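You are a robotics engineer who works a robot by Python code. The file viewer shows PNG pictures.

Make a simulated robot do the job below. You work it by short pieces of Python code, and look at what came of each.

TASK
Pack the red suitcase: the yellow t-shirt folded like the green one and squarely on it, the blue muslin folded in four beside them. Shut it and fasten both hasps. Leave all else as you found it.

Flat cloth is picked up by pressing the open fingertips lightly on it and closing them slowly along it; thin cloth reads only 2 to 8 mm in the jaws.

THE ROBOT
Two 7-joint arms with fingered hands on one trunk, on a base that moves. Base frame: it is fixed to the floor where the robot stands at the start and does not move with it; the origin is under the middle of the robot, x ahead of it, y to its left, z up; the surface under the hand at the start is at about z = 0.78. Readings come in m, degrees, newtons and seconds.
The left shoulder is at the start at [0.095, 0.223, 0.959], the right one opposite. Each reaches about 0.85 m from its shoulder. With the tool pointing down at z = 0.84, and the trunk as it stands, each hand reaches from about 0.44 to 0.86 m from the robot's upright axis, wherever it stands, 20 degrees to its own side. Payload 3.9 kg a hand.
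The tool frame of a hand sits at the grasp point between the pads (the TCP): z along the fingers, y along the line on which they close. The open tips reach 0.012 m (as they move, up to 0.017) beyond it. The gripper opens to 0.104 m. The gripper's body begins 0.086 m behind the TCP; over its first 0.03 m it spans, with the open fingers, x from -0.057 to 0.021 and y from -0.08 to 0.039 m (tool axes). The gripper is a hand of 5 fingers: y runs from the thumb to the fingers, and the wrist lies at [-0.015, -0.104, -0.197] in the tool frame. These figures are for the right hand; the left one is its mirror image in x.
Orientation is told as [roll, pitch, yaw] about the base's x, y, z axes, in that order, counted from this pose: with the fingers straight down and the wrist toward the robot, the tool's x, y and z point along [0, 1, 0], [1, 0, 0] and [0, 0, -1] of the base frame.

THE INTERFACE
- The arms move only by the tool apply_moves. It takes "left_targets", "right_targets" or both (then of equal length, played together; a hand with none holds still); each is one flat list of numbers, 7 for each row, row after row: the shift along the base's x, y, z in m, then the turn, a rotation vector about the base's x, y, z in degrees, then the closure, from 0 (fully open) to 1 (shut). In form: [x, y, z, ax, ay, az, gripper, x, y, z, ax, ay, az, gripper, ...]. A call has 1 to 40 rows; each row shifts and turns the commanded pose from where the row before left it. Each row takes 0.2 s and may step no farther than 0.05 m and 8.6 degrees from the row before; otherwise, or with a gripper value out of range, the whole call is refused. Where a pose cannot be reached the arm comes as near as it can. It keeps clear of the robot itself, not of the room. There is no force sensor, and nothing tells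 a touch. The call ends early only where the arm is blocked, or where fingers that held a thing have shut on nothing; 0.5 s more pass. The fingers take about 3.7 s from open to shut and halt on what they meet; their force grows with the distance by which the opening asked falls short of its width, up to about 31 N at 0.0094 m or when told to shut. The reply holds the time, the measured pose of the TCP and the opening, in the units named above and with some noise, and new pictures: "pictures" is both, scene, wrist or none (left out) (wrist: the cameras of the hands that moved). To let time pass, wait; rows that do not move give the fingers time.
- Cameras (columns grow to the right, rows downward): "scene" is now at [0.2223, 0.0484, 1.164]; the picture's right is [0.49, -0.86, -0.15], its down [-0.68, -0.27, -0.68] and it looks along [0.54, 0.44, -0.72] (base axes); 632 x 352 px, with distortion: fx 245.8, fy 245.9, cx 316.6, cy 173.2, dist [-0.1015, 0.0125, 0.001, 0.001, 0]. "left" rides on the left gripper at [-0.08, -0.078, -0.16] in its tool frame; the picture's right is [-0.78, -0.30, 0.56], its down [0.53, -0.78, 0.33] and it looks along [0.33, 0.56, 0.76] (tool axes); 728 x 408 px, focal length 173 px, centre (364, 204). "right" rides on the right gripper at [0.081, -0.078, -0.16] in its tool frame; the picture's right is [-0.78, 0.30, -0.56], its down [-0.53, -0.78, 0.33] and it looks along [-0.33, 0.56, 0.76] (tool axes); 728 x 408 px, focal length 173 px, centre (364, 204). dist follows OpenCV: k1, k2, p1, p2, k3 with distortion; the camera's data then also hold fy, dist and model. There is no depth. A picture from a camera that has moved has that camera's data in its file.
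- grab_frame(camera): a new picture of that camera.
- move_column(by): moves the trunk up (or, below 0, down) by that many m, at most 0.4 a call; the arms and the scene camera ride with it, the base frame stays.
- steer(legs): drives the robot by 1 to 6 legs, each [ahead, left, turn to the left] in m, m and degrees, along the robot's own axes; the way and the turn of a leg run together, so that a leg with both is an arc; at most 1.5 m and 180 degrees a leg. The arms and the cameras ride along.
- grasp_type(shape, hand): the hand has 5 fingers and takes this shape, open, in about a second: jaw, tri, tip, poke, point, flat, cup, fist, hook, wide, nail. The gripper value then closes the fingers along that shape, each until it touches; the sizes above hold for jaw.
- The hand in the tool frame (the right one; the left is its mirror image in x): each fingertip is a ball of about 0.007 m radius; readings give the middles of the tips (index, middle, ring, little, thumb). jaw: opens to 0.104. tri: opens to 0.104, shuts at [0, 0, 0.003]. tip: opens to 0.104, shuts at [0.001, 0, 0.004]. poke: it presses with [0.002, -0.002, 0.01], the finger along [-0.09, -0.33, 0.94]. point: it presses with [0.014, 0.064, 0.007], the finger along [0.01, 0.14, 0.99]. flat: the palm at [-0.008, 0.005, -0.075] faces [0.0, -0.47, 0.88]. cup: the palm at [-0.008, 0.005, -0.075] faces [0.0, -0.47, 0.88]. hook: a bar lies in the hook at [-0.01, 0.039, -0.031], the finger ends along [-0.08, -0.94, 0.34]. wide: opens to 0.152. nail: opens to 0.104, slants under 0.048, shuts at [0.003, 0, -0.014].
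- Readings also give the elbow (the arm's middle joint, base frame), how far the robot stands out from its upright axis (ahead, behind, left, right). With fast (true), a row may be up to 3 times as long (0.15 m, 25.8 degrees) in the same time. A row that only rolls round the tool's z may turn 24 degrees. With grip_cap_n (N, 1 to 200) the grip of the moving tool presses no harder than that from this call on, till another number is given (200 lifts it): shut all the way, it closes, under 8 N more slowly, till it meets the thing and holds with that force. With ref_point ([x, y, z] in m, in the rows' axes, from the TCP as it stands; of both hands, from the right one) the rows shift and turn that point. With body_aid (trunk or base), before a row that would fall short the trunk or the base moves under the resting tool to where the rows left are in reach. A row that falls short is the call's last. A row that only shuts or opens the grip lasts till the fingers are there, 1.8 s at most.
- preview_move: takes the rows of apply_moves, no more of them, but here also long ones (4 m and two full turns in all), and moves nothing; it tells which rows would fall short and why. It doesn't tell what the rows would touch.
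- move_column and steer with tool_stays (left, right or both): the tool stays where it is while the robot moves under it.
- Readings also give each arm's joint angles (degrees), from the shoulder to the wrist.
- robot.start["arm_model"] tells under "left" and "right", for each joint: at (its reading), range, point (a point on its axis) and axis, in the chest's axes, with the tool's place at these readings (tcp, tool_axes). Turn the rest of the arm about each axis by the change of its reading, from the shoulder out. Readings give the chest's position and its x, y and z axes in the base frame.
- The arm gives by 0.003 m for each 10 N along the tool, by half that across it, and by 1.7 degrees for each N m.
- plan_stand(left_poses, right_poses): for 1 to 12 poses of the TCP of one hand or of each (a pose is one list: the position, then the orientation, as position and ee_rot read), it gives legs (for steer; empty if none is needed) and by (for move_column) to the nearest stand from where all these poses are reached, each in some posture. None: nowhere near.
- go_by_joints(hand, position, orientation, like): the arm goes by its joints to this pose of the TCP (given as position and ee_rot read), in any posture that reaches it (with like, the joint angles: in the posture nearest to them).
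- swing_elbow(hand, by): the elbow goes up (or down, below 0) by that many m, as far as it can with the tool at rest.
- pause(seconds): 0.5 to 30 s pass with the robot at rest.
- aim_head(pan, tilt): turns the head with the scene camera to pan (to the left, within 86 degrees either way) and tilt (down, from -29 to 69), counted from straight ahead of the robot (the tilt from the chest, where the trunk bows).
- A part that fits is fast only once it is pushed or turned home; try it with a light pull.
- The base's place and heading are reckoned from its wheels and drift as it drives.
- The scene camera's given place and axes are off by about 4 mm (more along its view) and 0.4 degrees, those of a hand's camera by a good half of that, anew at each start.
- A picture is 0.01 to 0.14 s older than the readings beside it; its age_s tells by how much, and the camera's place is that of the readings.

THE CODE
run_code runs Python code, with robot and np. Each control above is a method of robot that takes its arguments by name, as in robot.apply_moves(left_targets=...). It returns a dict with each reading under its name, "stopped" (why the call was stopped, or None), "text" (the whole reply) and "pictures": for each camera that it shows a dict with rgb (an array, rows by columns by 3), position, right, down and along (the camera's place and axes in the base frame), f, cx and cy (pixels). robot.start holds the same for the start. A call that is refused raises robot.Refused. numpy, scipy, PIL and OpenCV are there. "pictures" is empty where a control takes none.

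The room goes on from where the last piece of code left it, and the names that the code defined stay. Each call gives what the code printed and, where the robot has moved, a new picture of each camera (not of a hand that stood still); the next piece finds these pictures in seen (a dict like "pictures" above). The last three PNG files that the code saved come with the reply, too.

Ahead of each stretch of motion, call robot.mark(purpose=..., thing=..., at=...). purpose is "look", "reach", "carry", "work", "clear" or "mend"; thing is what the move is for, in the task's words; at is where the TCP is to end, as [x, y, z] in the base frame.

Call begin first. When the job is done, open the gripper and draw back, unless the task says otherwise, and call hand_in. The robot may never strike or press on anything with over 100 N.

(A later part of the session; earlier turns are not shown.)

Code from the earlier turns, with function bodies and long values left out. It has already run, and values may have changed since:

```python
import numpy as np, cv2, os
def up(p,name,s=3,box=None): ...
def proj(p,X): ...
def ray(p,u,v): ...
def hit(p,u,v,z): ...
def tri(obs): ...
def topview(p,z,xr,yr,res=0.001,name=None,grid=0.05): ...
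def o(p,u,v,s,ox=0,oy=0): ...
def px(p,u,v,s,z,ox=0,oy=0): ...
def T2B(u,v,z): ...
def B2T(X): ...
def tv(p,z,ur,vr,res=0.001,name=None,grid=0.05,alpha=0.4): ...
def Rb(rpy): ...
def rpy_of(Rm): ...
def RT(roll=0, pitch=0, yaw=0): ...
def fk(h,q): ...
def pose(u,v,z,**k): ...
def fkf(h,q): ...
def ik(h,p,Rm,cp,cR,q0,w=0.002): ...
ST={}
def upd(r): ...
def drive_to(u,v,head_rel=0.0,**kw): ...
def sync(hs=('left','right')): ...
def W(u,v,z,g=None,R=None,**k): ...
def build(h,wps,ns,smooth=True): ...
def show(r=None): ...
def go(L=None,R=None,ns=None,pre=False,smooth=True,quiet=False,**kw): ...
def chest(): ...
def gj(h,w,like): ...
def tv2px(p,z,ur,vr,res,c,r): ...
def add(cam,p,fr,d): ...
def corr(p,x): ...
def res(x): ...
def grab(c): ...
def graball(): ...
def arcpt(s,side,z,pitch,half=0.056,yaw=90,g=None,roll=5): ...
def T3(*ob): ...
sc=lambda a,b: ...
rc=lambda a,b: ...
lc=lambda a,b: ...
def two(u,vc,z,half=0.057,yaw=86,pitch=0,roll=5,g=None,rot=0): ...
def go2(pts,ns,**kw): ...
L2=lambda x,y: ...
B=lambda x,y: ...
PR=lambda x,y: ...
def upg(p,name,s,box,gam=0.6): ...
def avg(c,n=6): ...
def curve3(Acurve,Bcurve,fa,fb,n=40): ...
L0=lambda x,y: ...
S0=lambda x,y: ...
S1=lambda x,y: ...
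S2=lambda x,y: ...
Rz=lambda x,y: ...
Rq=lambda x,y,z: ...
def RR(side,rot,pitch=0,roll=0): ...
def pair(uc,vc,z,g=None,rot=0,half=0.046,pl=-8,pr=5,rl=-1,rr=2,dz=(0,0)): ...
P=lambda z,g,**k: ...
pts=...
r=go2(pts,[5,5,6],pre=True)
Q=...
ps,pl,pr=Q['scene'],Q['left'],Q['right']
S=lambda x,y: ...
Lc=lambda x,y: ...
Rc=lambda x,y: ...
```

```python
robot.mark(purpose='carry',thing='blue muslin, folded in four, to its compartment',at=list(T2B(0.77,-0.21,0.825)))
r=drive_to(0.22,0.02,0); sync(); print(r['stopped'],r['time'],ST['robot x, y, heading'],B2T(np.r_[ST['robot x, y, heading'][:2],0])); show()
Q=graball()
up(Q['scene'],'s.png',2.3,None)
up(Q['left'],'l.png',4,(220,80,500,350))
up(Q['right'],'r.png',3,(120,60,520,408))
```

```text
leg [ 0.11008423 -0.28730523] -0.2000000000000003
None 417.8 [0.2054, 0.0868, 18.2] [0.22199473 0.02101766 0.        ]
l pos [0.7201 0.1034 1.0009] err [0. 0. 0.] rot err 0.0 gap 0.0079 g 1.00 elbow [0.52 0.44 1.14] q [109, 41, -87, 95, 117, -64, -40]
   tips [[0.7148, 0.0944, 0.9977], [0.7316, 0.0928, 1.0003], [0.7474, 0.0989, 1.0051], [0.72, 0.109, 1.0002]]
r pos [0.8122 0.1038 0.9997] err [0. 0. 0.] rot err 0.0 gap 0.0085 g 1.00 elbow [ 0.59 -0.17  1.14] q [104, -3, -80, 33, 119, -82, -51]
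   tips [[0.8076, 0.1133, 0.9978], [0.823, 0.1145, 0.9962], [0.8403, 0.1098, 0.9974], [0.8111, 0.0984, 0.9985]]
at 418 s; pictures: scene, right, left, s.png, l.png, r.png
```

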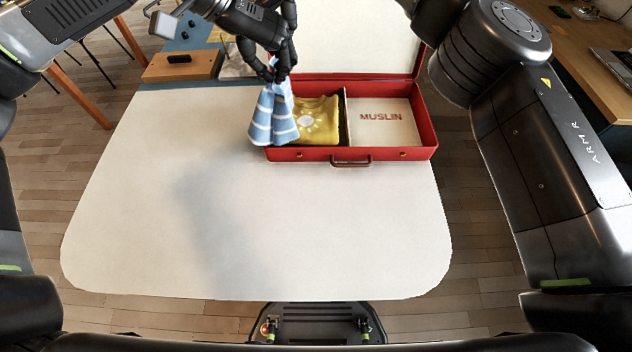

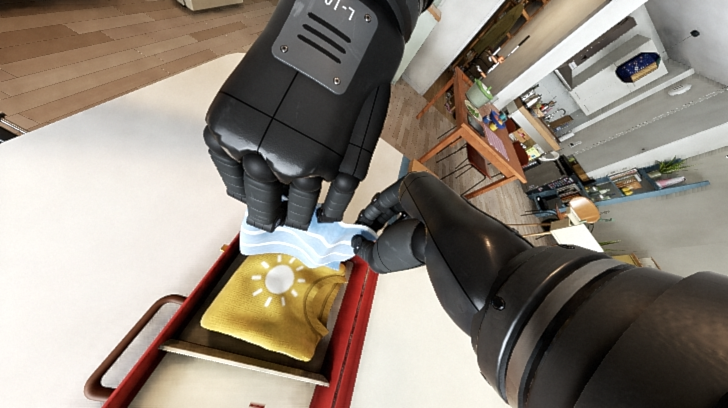

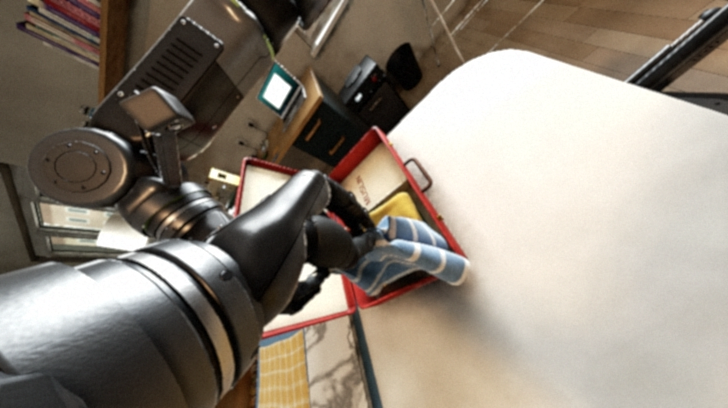

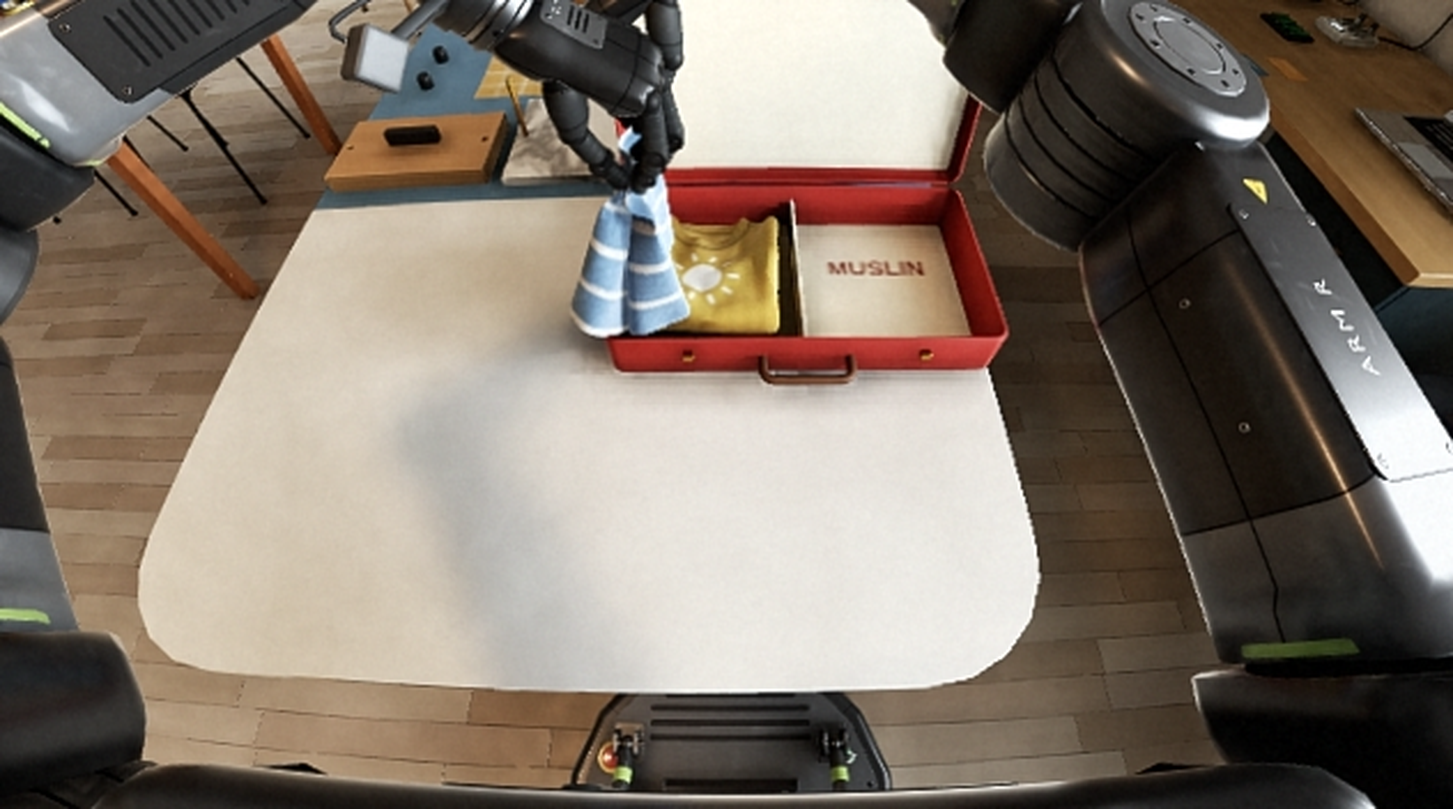

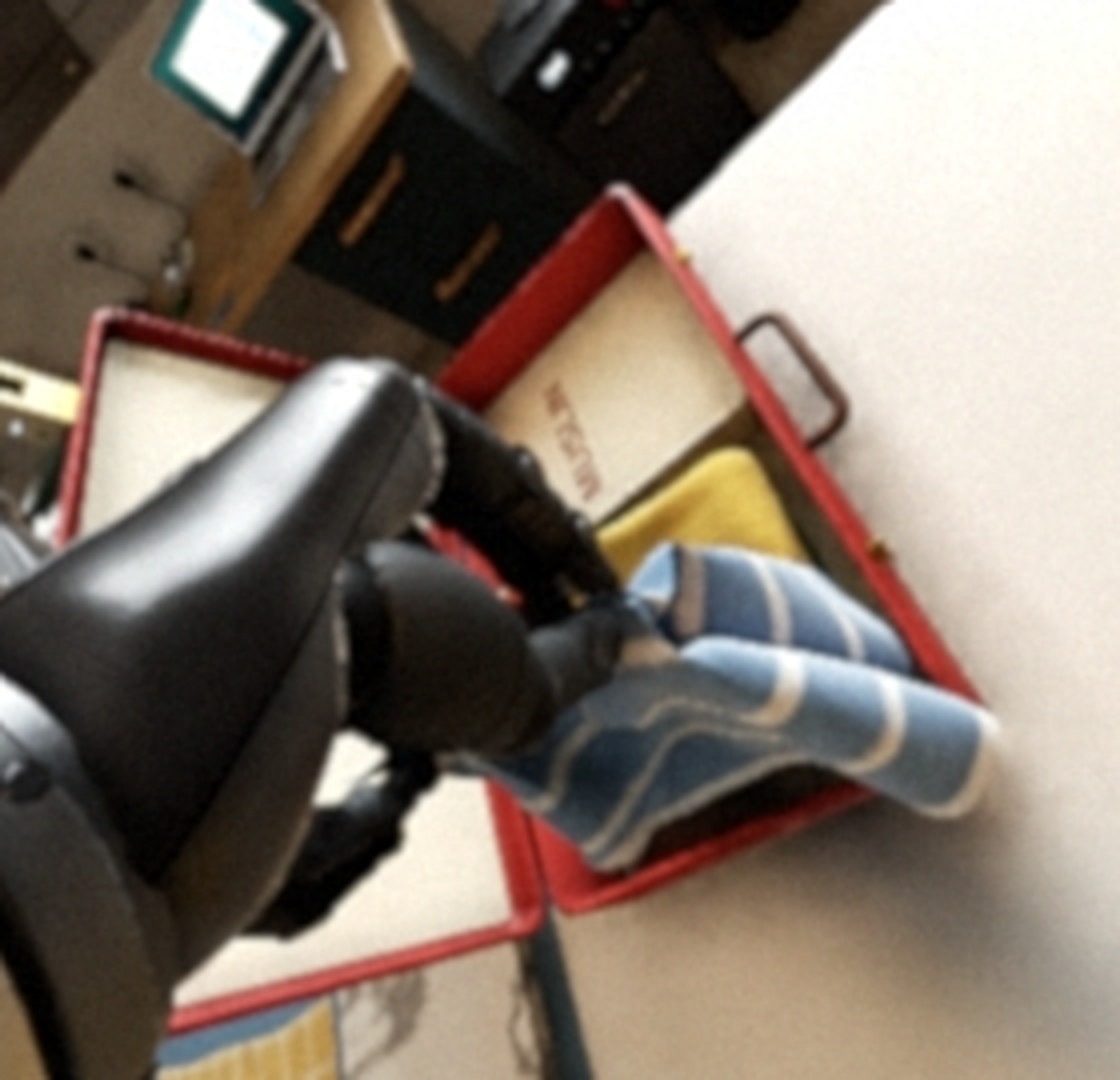

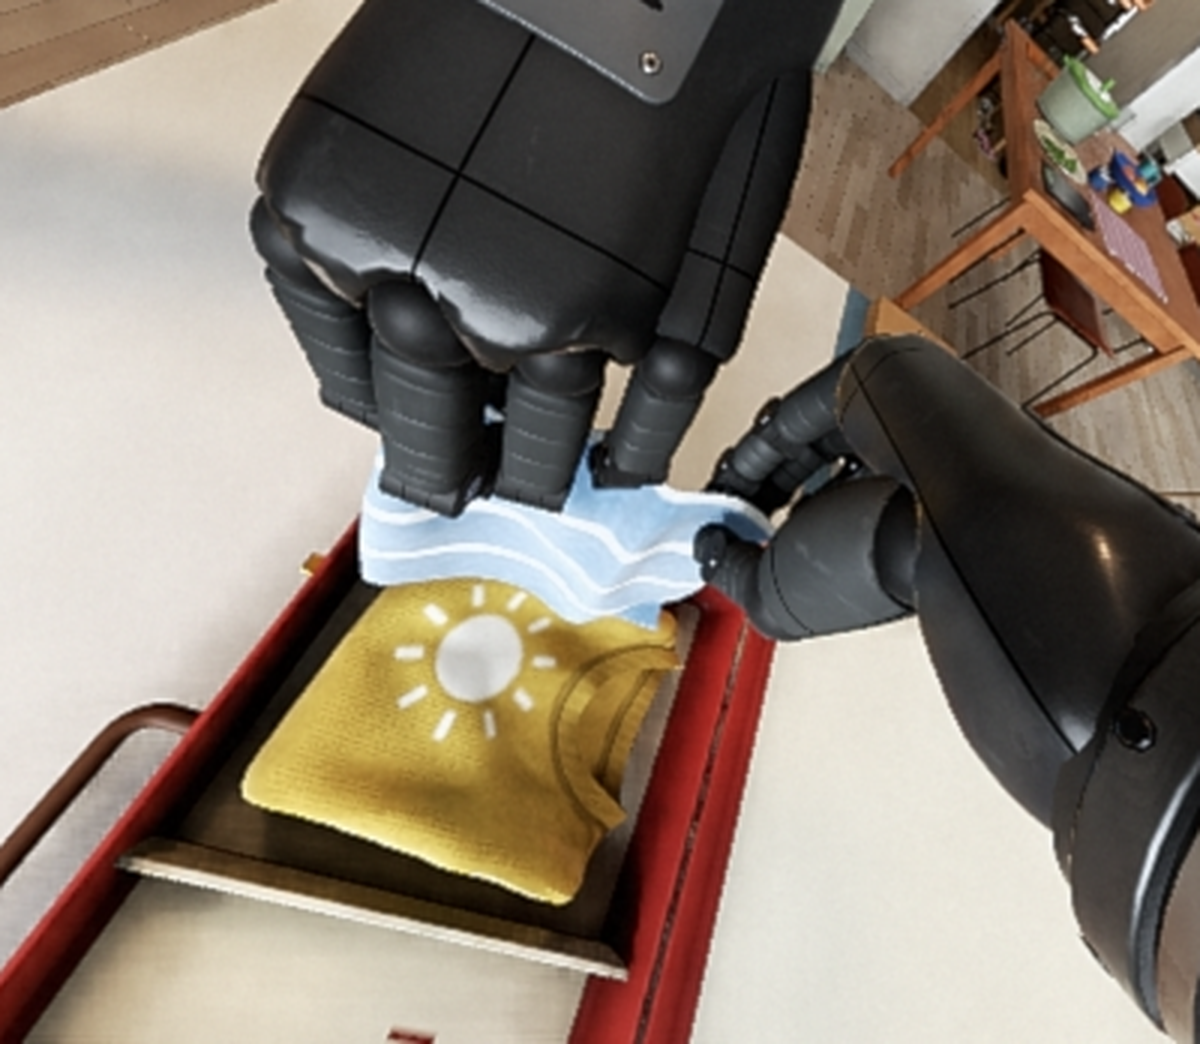

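```python
ps=avg('scene'); pl=avg('left'); pr=avg('right')
tv(ps,0.84,(0.62,0.96),(-0.30,0.20),0.0005,'tvs.png',0.02)
up(ps,'s2.png',6,(230,50,450,180))
tv(pr,0.82,(0.62,0.96),(-0.30,0.20),0.0005,'tvr.png',0.02)
```

```text
at 419 s; pictures: tvs.png, s2.png, tvr.png
```

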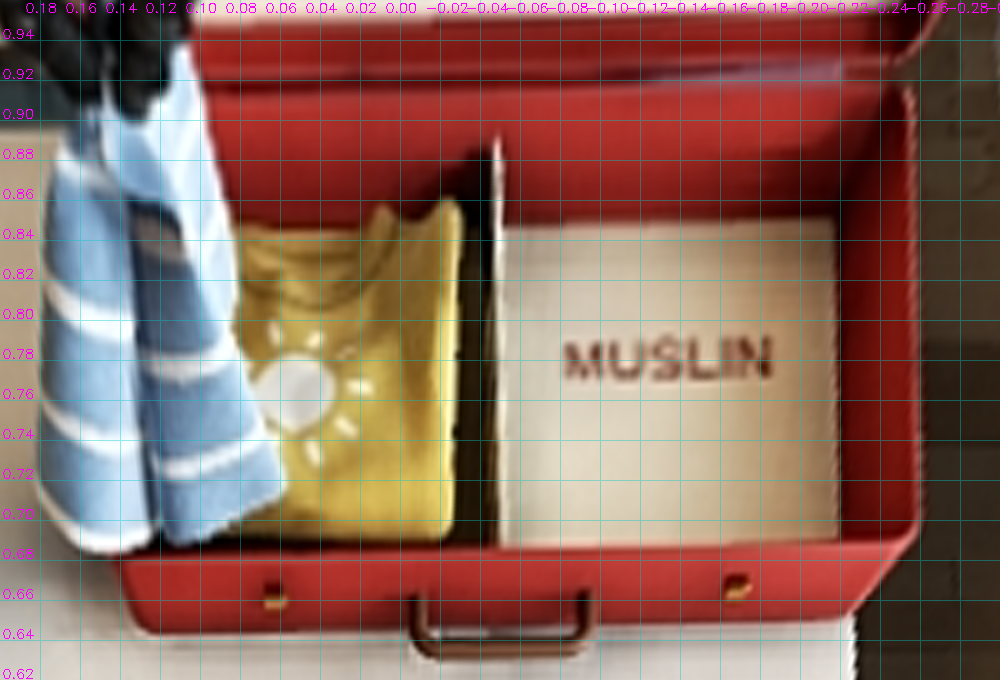

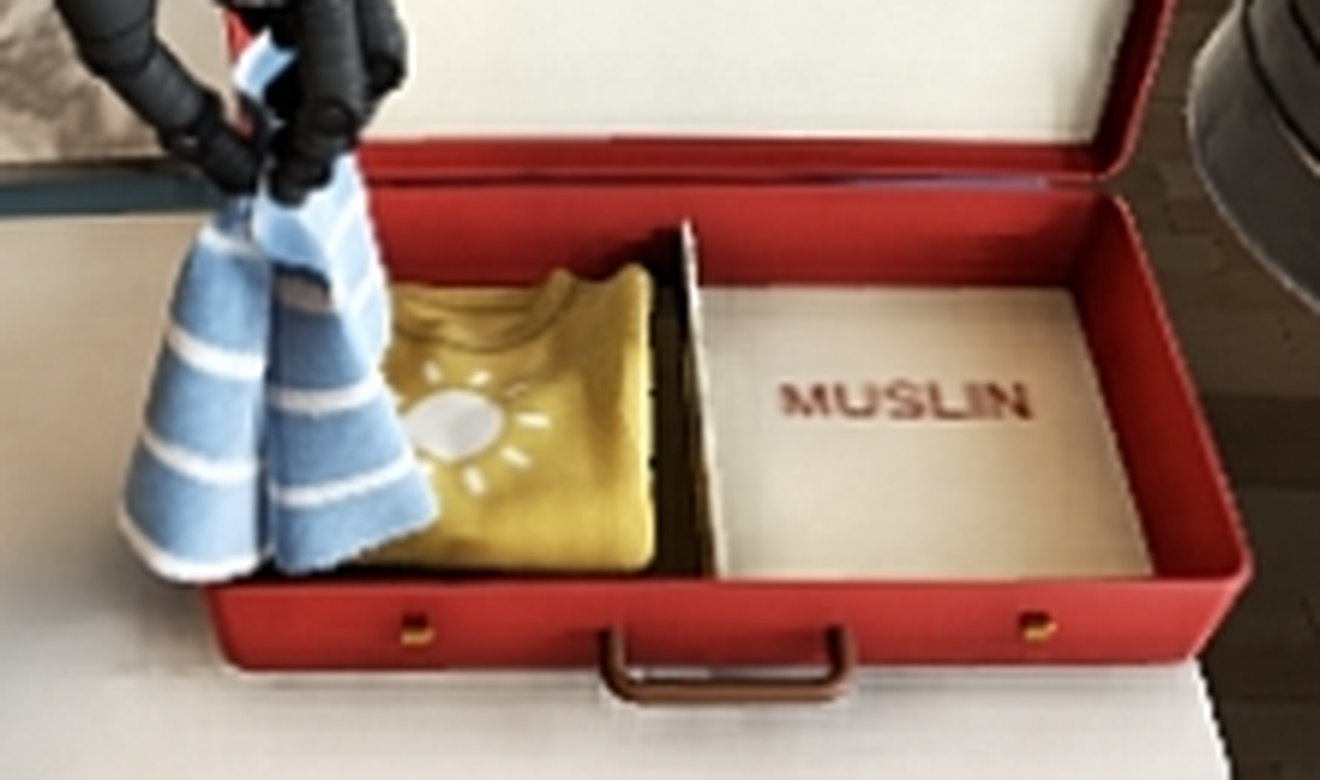

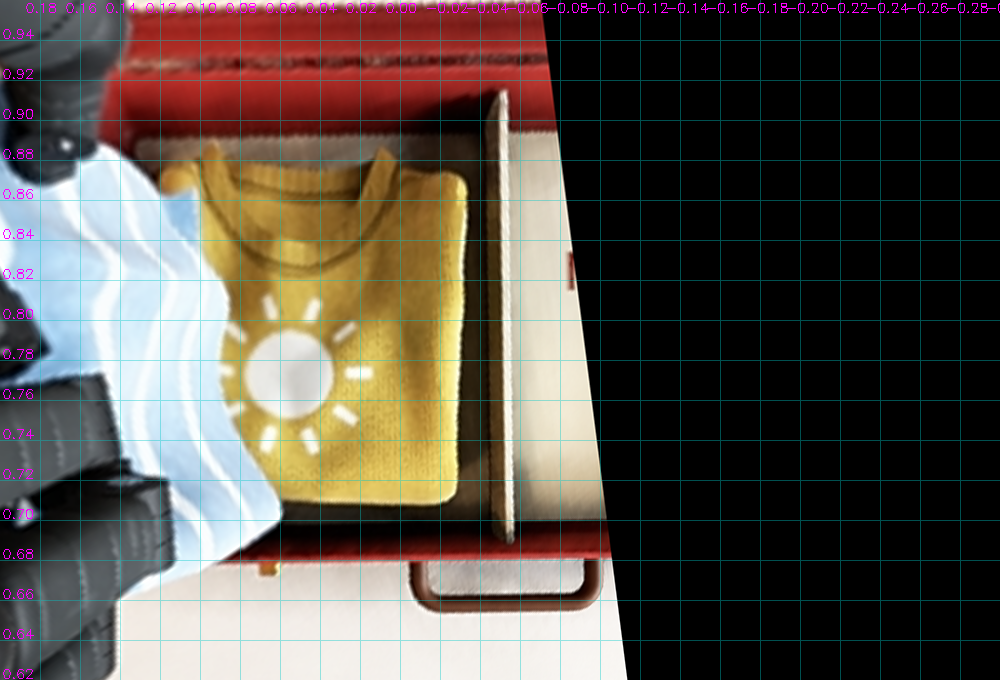

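```python
PP=lambda u,v,z,g=1.0,**k:pair(u,v,z,g,rot=0,**{**dict(rr=1.5,pr=3),**k})
pts=[PP(0.786,0.06,0.985),PP(0.792,0.0,0.963),PP(0.792,-0.065,0.928)]
r=go2(pts+[PP(0.792,-0.15,0.86),PP(0.792,-0.215,0.825,rr=-10)],[4,4,5,6,6],pre=True)
if 'every row' in r['text']:
    go2(pts,[4,4,5],grip_cap_n=6)
    Q=graball()
    up(Q['scene'],'s2.png',6,(230,30,450,180))
    up(Q['left'],'l.png',4,(220,100,500,380))
    up(Q['right'],'r.png',3,(120,60,520,408))
```

```text
left rows 25 max step 0.020 m 0.0 deg
right rows 25 max step 0.020 m 1.9 deg
every row is in reach
left fingertips at the last pose, as now bent (base frame): [[0.774, 0.009, 0.821], [0.79, 0.013, 0.824], [0.804, 0.023, 0.829], [0.818, 0.024, 0.843], [0.775, 0.025, 0.824]]
right fingertips at the last pose, as now bent (base frame): [[0.857, 0.053, 0.821], [0.872, 0.059, 0.82], [0.889, 0.061, 0.823], [0.903, 0.069, 0.833], [0.865, 0.041, 0.825]]
t 423.2
l pos [ 0.7461 -0.066   0.9276] err [ 0.1 -1.  -0.4] rot err 0.2 gap 0.0079 g 1.00 elbow [0.58 0.31 1.12] q [103, 14, -93, 80, 107, -53, -32]
   tips [[0.7407, -0.0751, 0.9244], [0.7575, -0.0766, 0.9269], [0.7734, -0.0705, 0.9318], [0.7459, -0.0604, 0.9269]]
r pos [ 0.8382 -0.066   0.9273] err [ 0.2 -1.  -0.7] rot err 0.4 gap 0.0085 g 1.00 elbow [ 0.58 -0.3   1.09] q [96, 20, -79, 47, 117, -81, -63]
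   tips [[0.8337, -0.0565, 0.9253], [0.8492, -0.0553, 0.9244], [0.8664, -0.0599, 0.9262], [0.8372, -0.0714, 0.926]]
at 423 s; pictures: scene, right, left, s2.png, l.png, r.png
```

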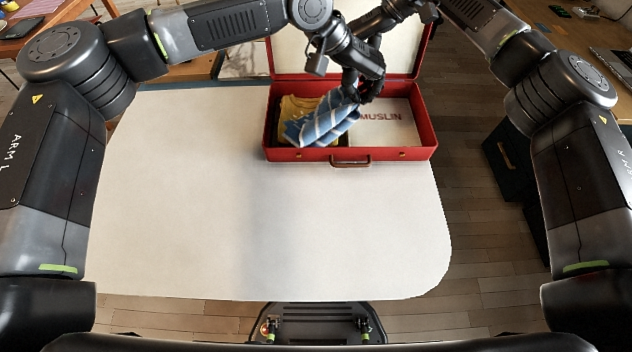

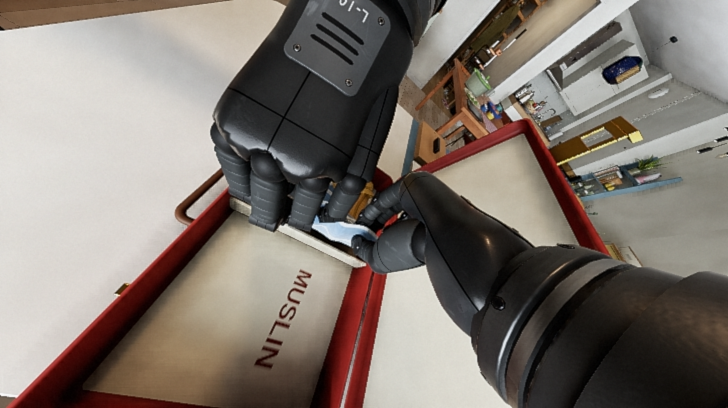

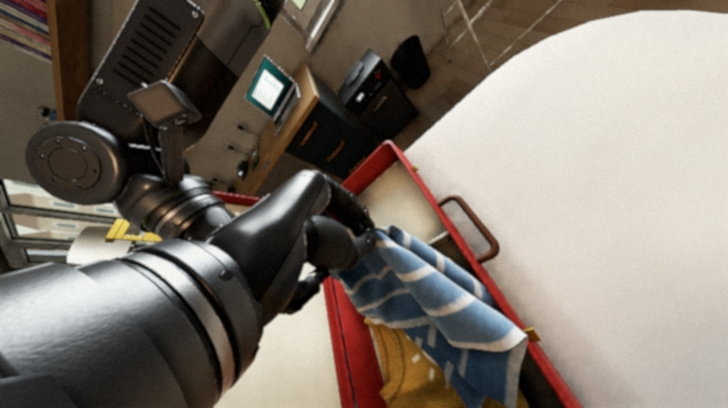

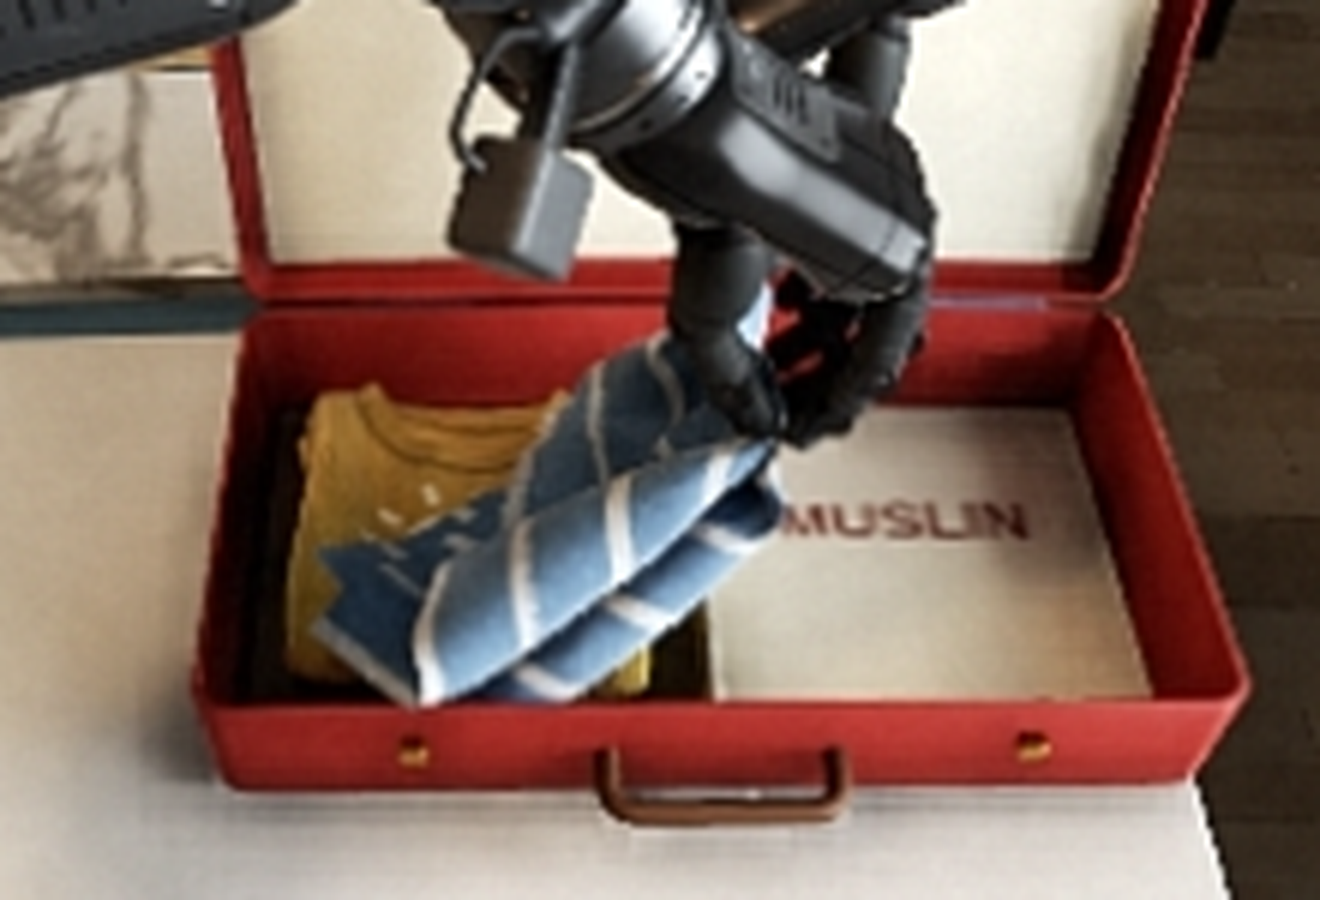

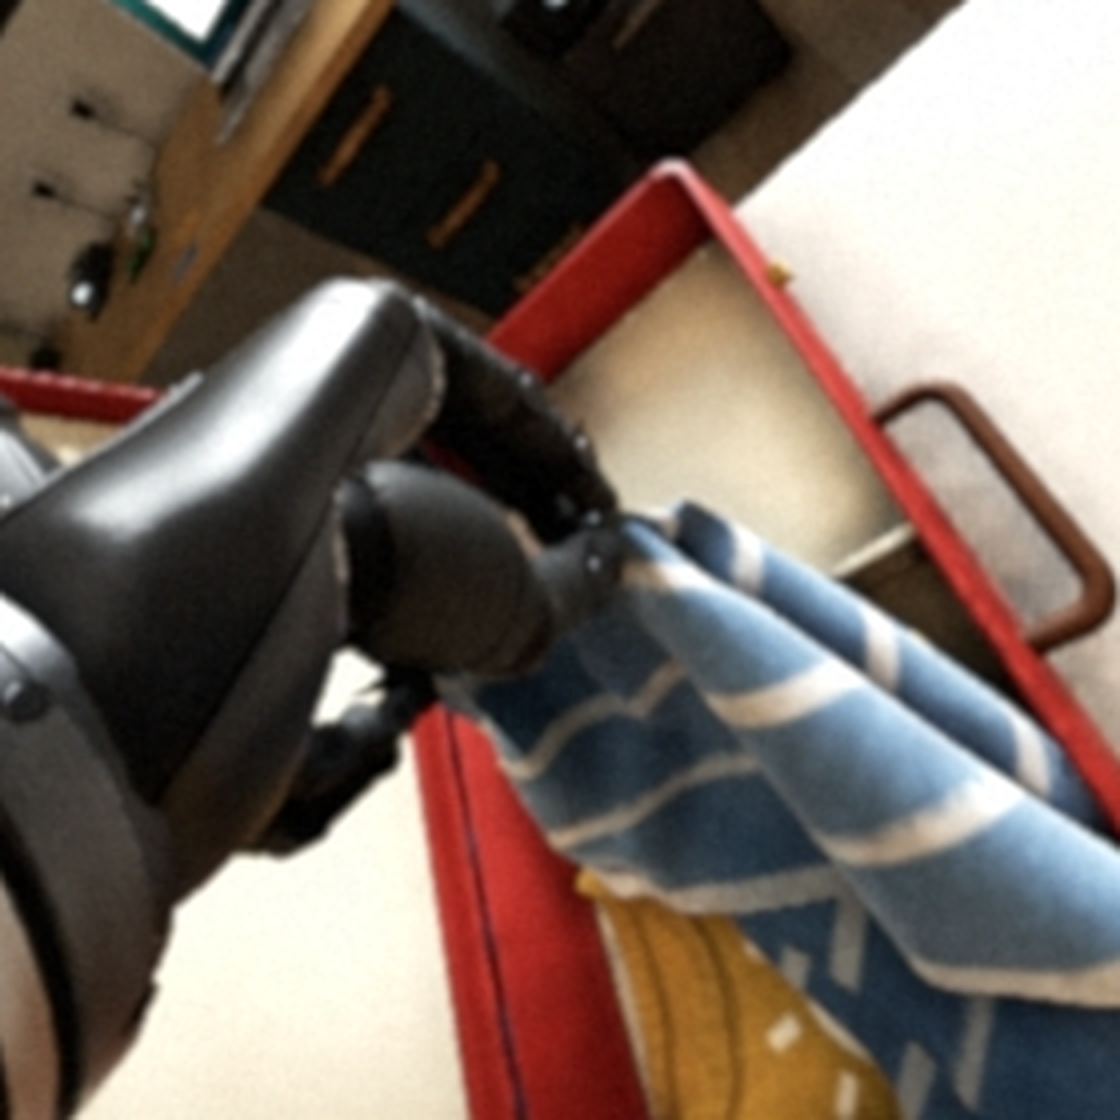

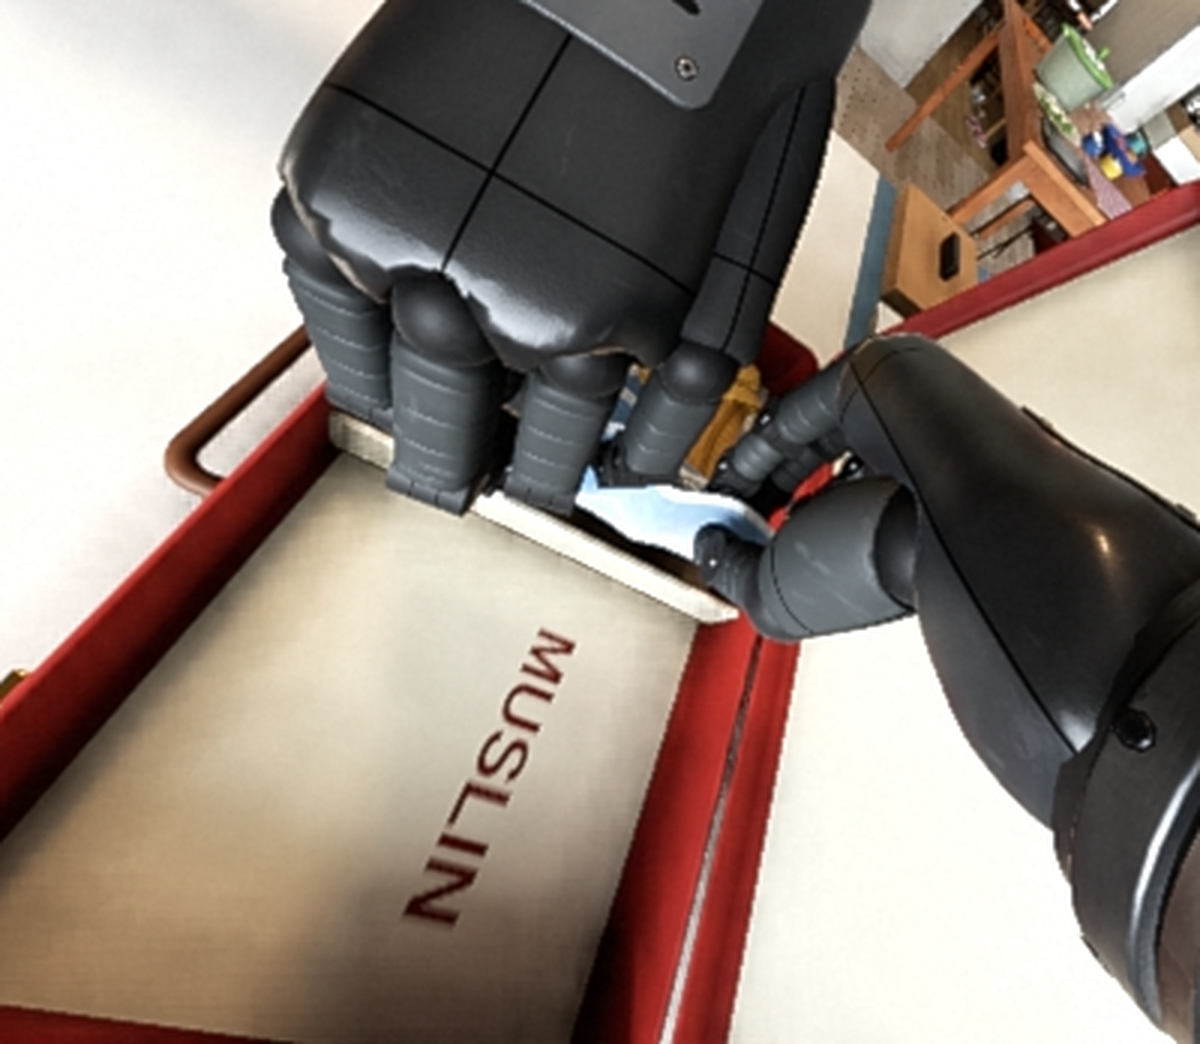

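```python
ps=avg('scene'); pl=avg('left'); pr=avg('right')
upg(ps,'s2.png',12,(270,65,385,160),0.7)
upg(pl,'l.png',6,(310,205,560,408),0.7)
upg(pr,'r.png',10,(290,165,420,275),0.8)
```

```text
at 423 s; pictures: s2.png, l.png, r.png
```

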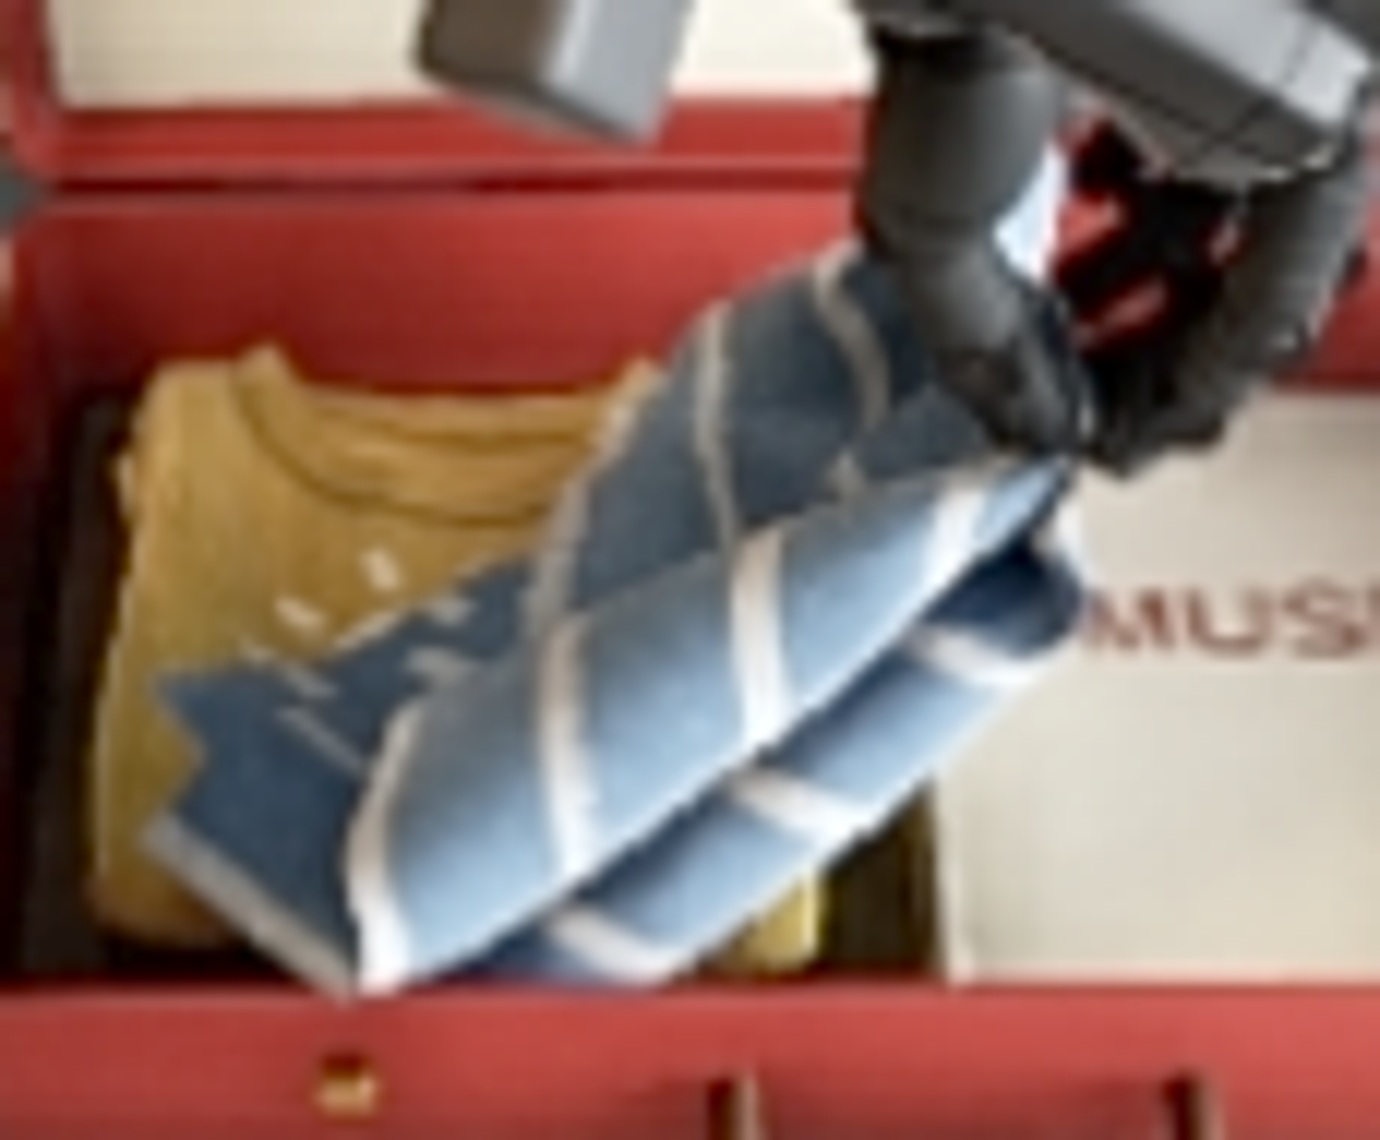

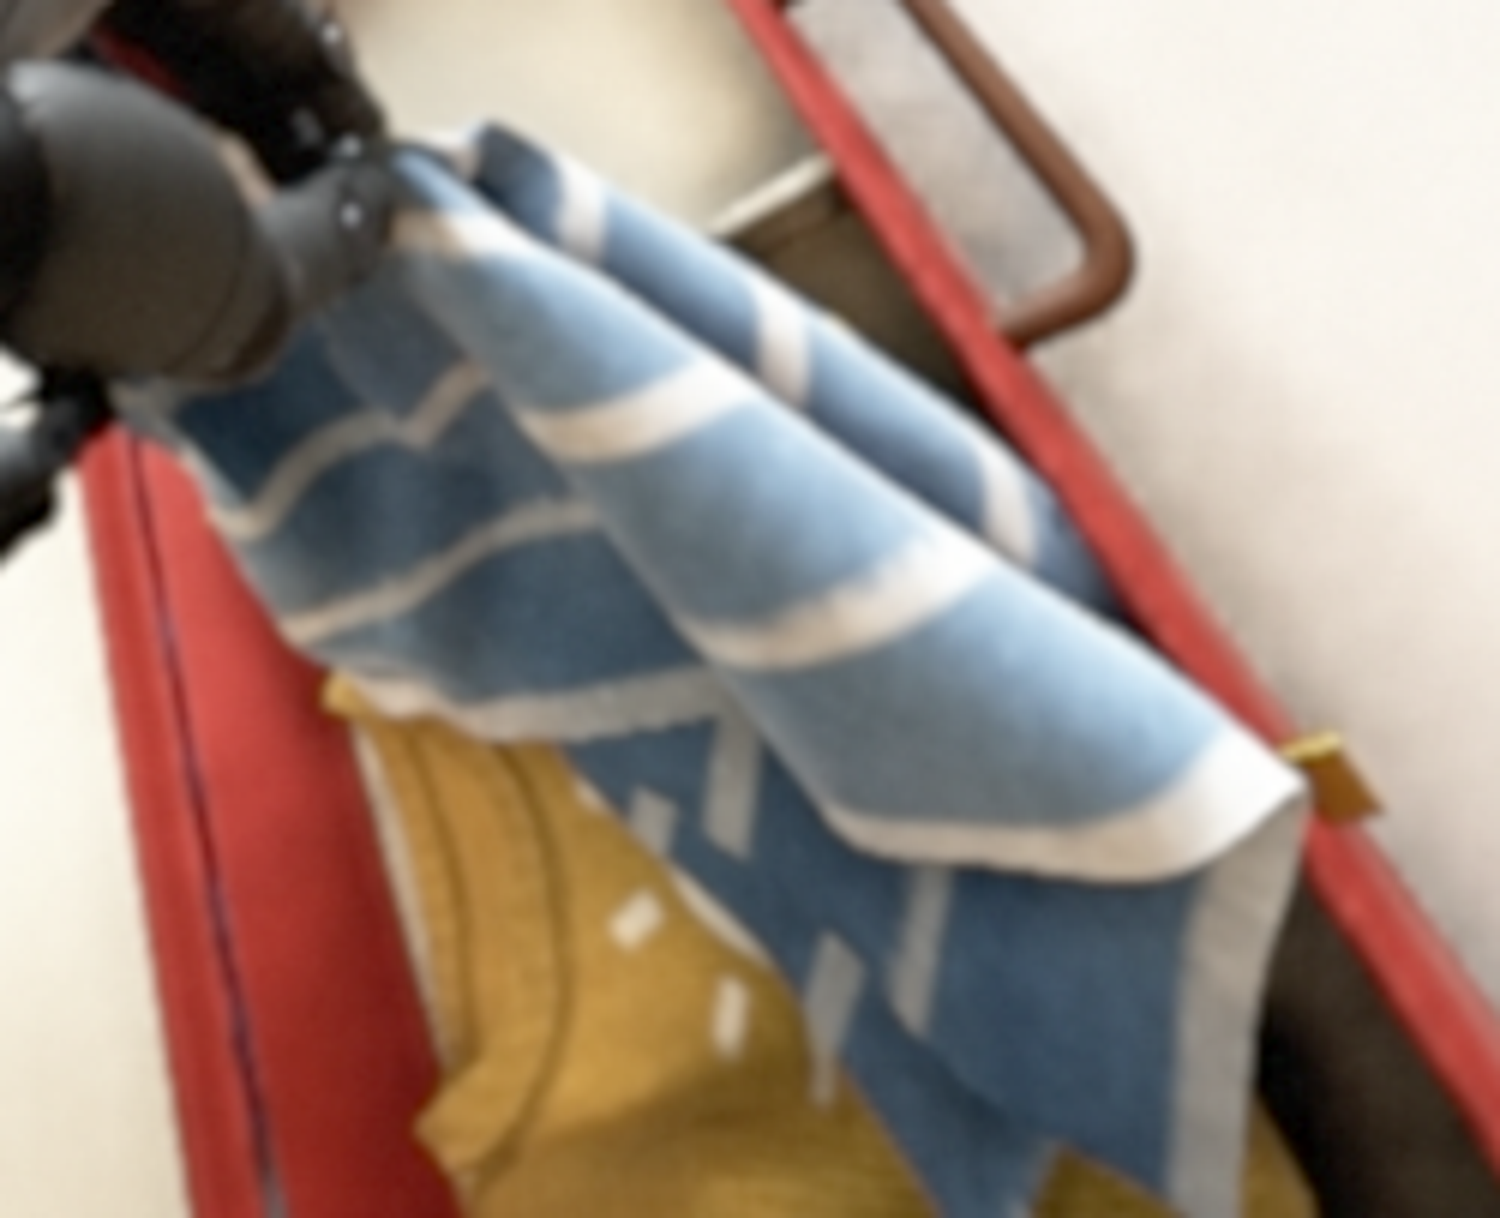

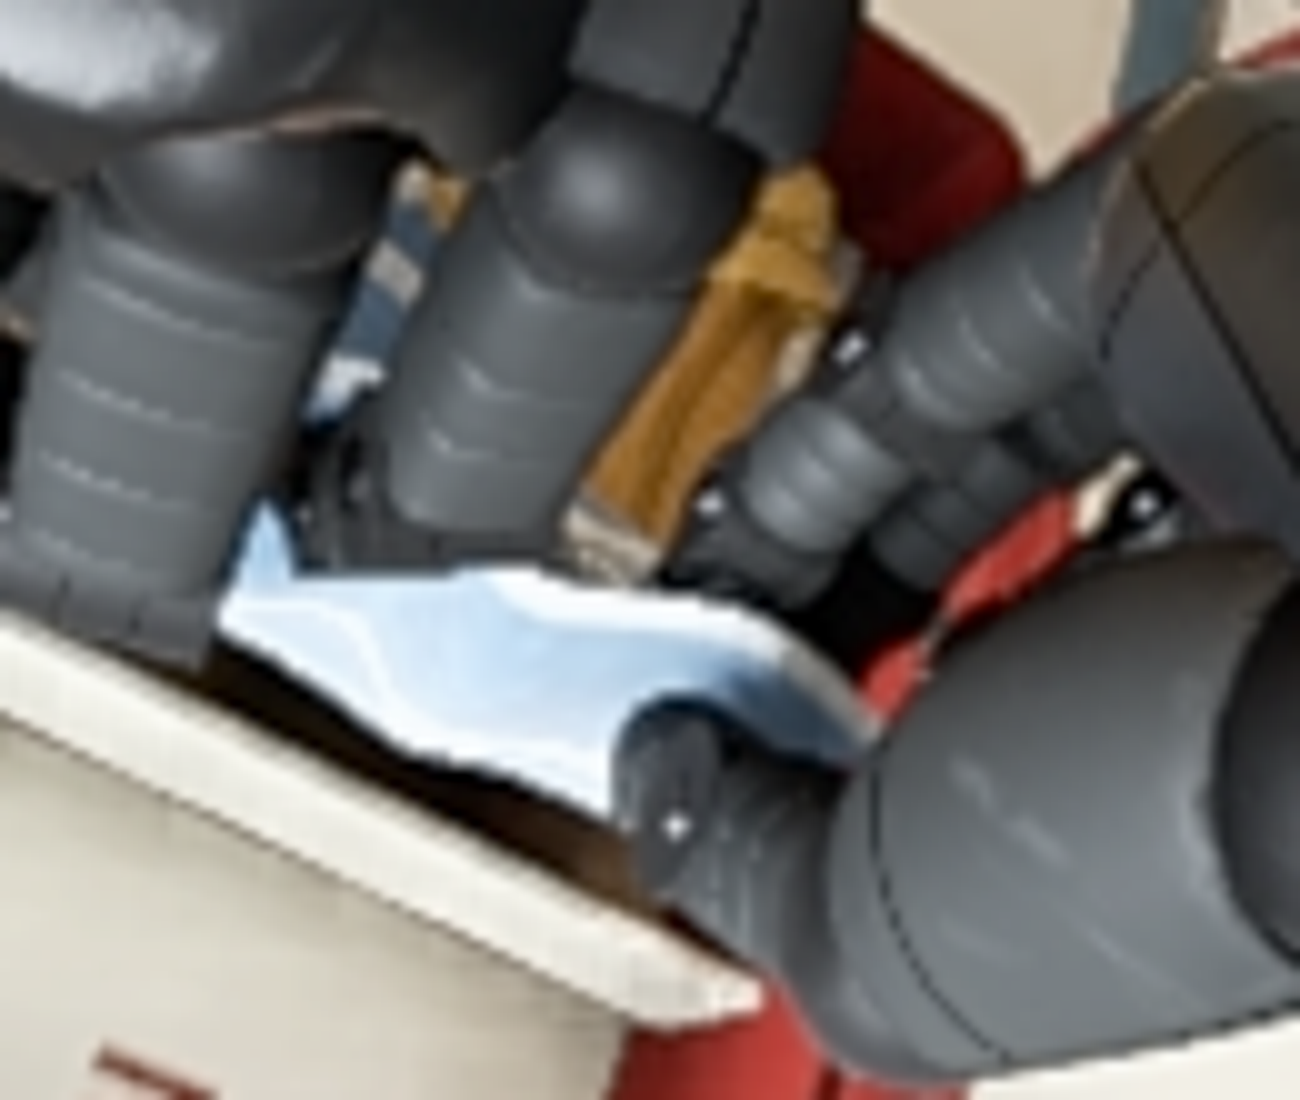

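```python
print('K',B2T(hit(ps,270+145/12,65+830/12,0.835)),'F',B2T(hit(ps,270+160/12,65+690/12,0.835)))
print('tubeL',T3(o(ps,360,990,12,270,65),o(pl,1305,785,6,310,205)))
def tilt(C,phi,pr,g=(1.0,1.0),d=0.092,pl=-8):
    a=np.radians(phi)
    return [W(*C,g[0],R=RR(1,0,pl,-1)),W(C[0]+d*np.cos(a),C[1],C[2]-d*np.sin(a),g[1],R=RR(-1,0,pr,1.5))]
pts=[tilt((0.735,0.0,1.005),0,3),tilt((0.675,0.06,1.06),12,8),tilt((0.60,0.14,1.06),38,24),tilt((0.575,0.17,1.045),55,35)]
r=go2(pts,[5,5,6,5],pre=True)
```

```text
K [0.72446891 0.10455244 0.835     ] F [0.76155889 0.10468426 0.835     ]
tubeL (array([0.677, 0.06 , 0.847]), [0.0, 0.1])
left rows 21 max step 0.022 m 0.0 deg
right rows 21 max step 0.024 m 2.7 deg
every row is in reach
left fingertips at the last pose, as now bent (base frame): [[0.495, 0.324, 1.041], [0.511, 0.328, 1.043], [0.525, 0.338, 1.049], [0.539, 0.339, 1.063], [0.496, 0.34, 1.044]]
right fingertips at the last pose, as now bent (base frame): [[0.54, 0.357, 0.97], [0.552, 0.362, 0.961], [0.568, 0.363, 0.954], [0.585, 0.371, 0.955], [0.548, 0.344, 0.969]]
at 423 s; pictures: scene
```

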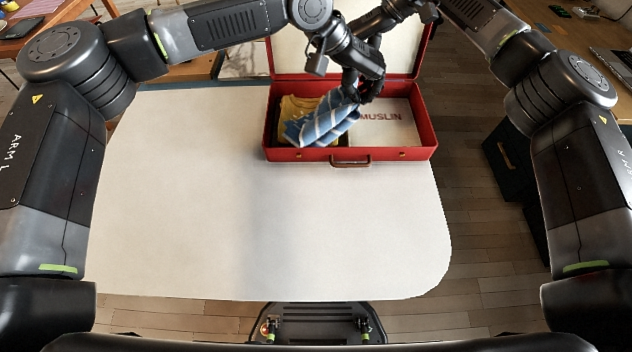

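```python
robot.mark(purpose='mend',thing='blue muslin: bring the slipped inner layer back into the fold',at=list(T2B(0.60,0.17,1.0)))
go2(pts,[5,5,6,5],grip_cap_n=6)
ps=avg('scene'); pl=avg('left'); pr=avg('right')
upg(ps,'s2.png',6,(100,20,330,230),0.9)
upg(pl,'l.png',5,(270,150,500,350),0.8)
upg(pr,'r.png',4,(170,100,460,380),0.9)
```

```text
t 428.4
l pos [0.575  0.1696 1.0444] err [ 0.  -0.4 -0.6] rot err 0.2 gap 0.0079 g 1.00 elbow [0.42 0.53 1.15] q [115, 63, -80, 123, 122, -70, -29]
   tips [[0.5697, 0.1606, 1.0412], [0.5865, 0.1591, 1.0438], [0.6023, 0.1651, 1.0486], [0.5749, 0.1752, 1.0437]]
r pos [0.6277 0.1697 0.9695] err [-0.1 -0.3 -0.1] rot err 0.3 gap 0.0085 g 1.00 elbow [ 0.6  -0.2   1.08] q [95, 3, -80, 66, 129, -76, -18]
   tips [[0.6226, 0.1792, 0.9702], [0.6353, 0.1805, 0.9612], [0.6509, 0.1761, 0.9537], [0.6262, 0.1643, 0.969]]
at 429 s; pictures: scene, right, left, s2.png, l.png, r.png
```

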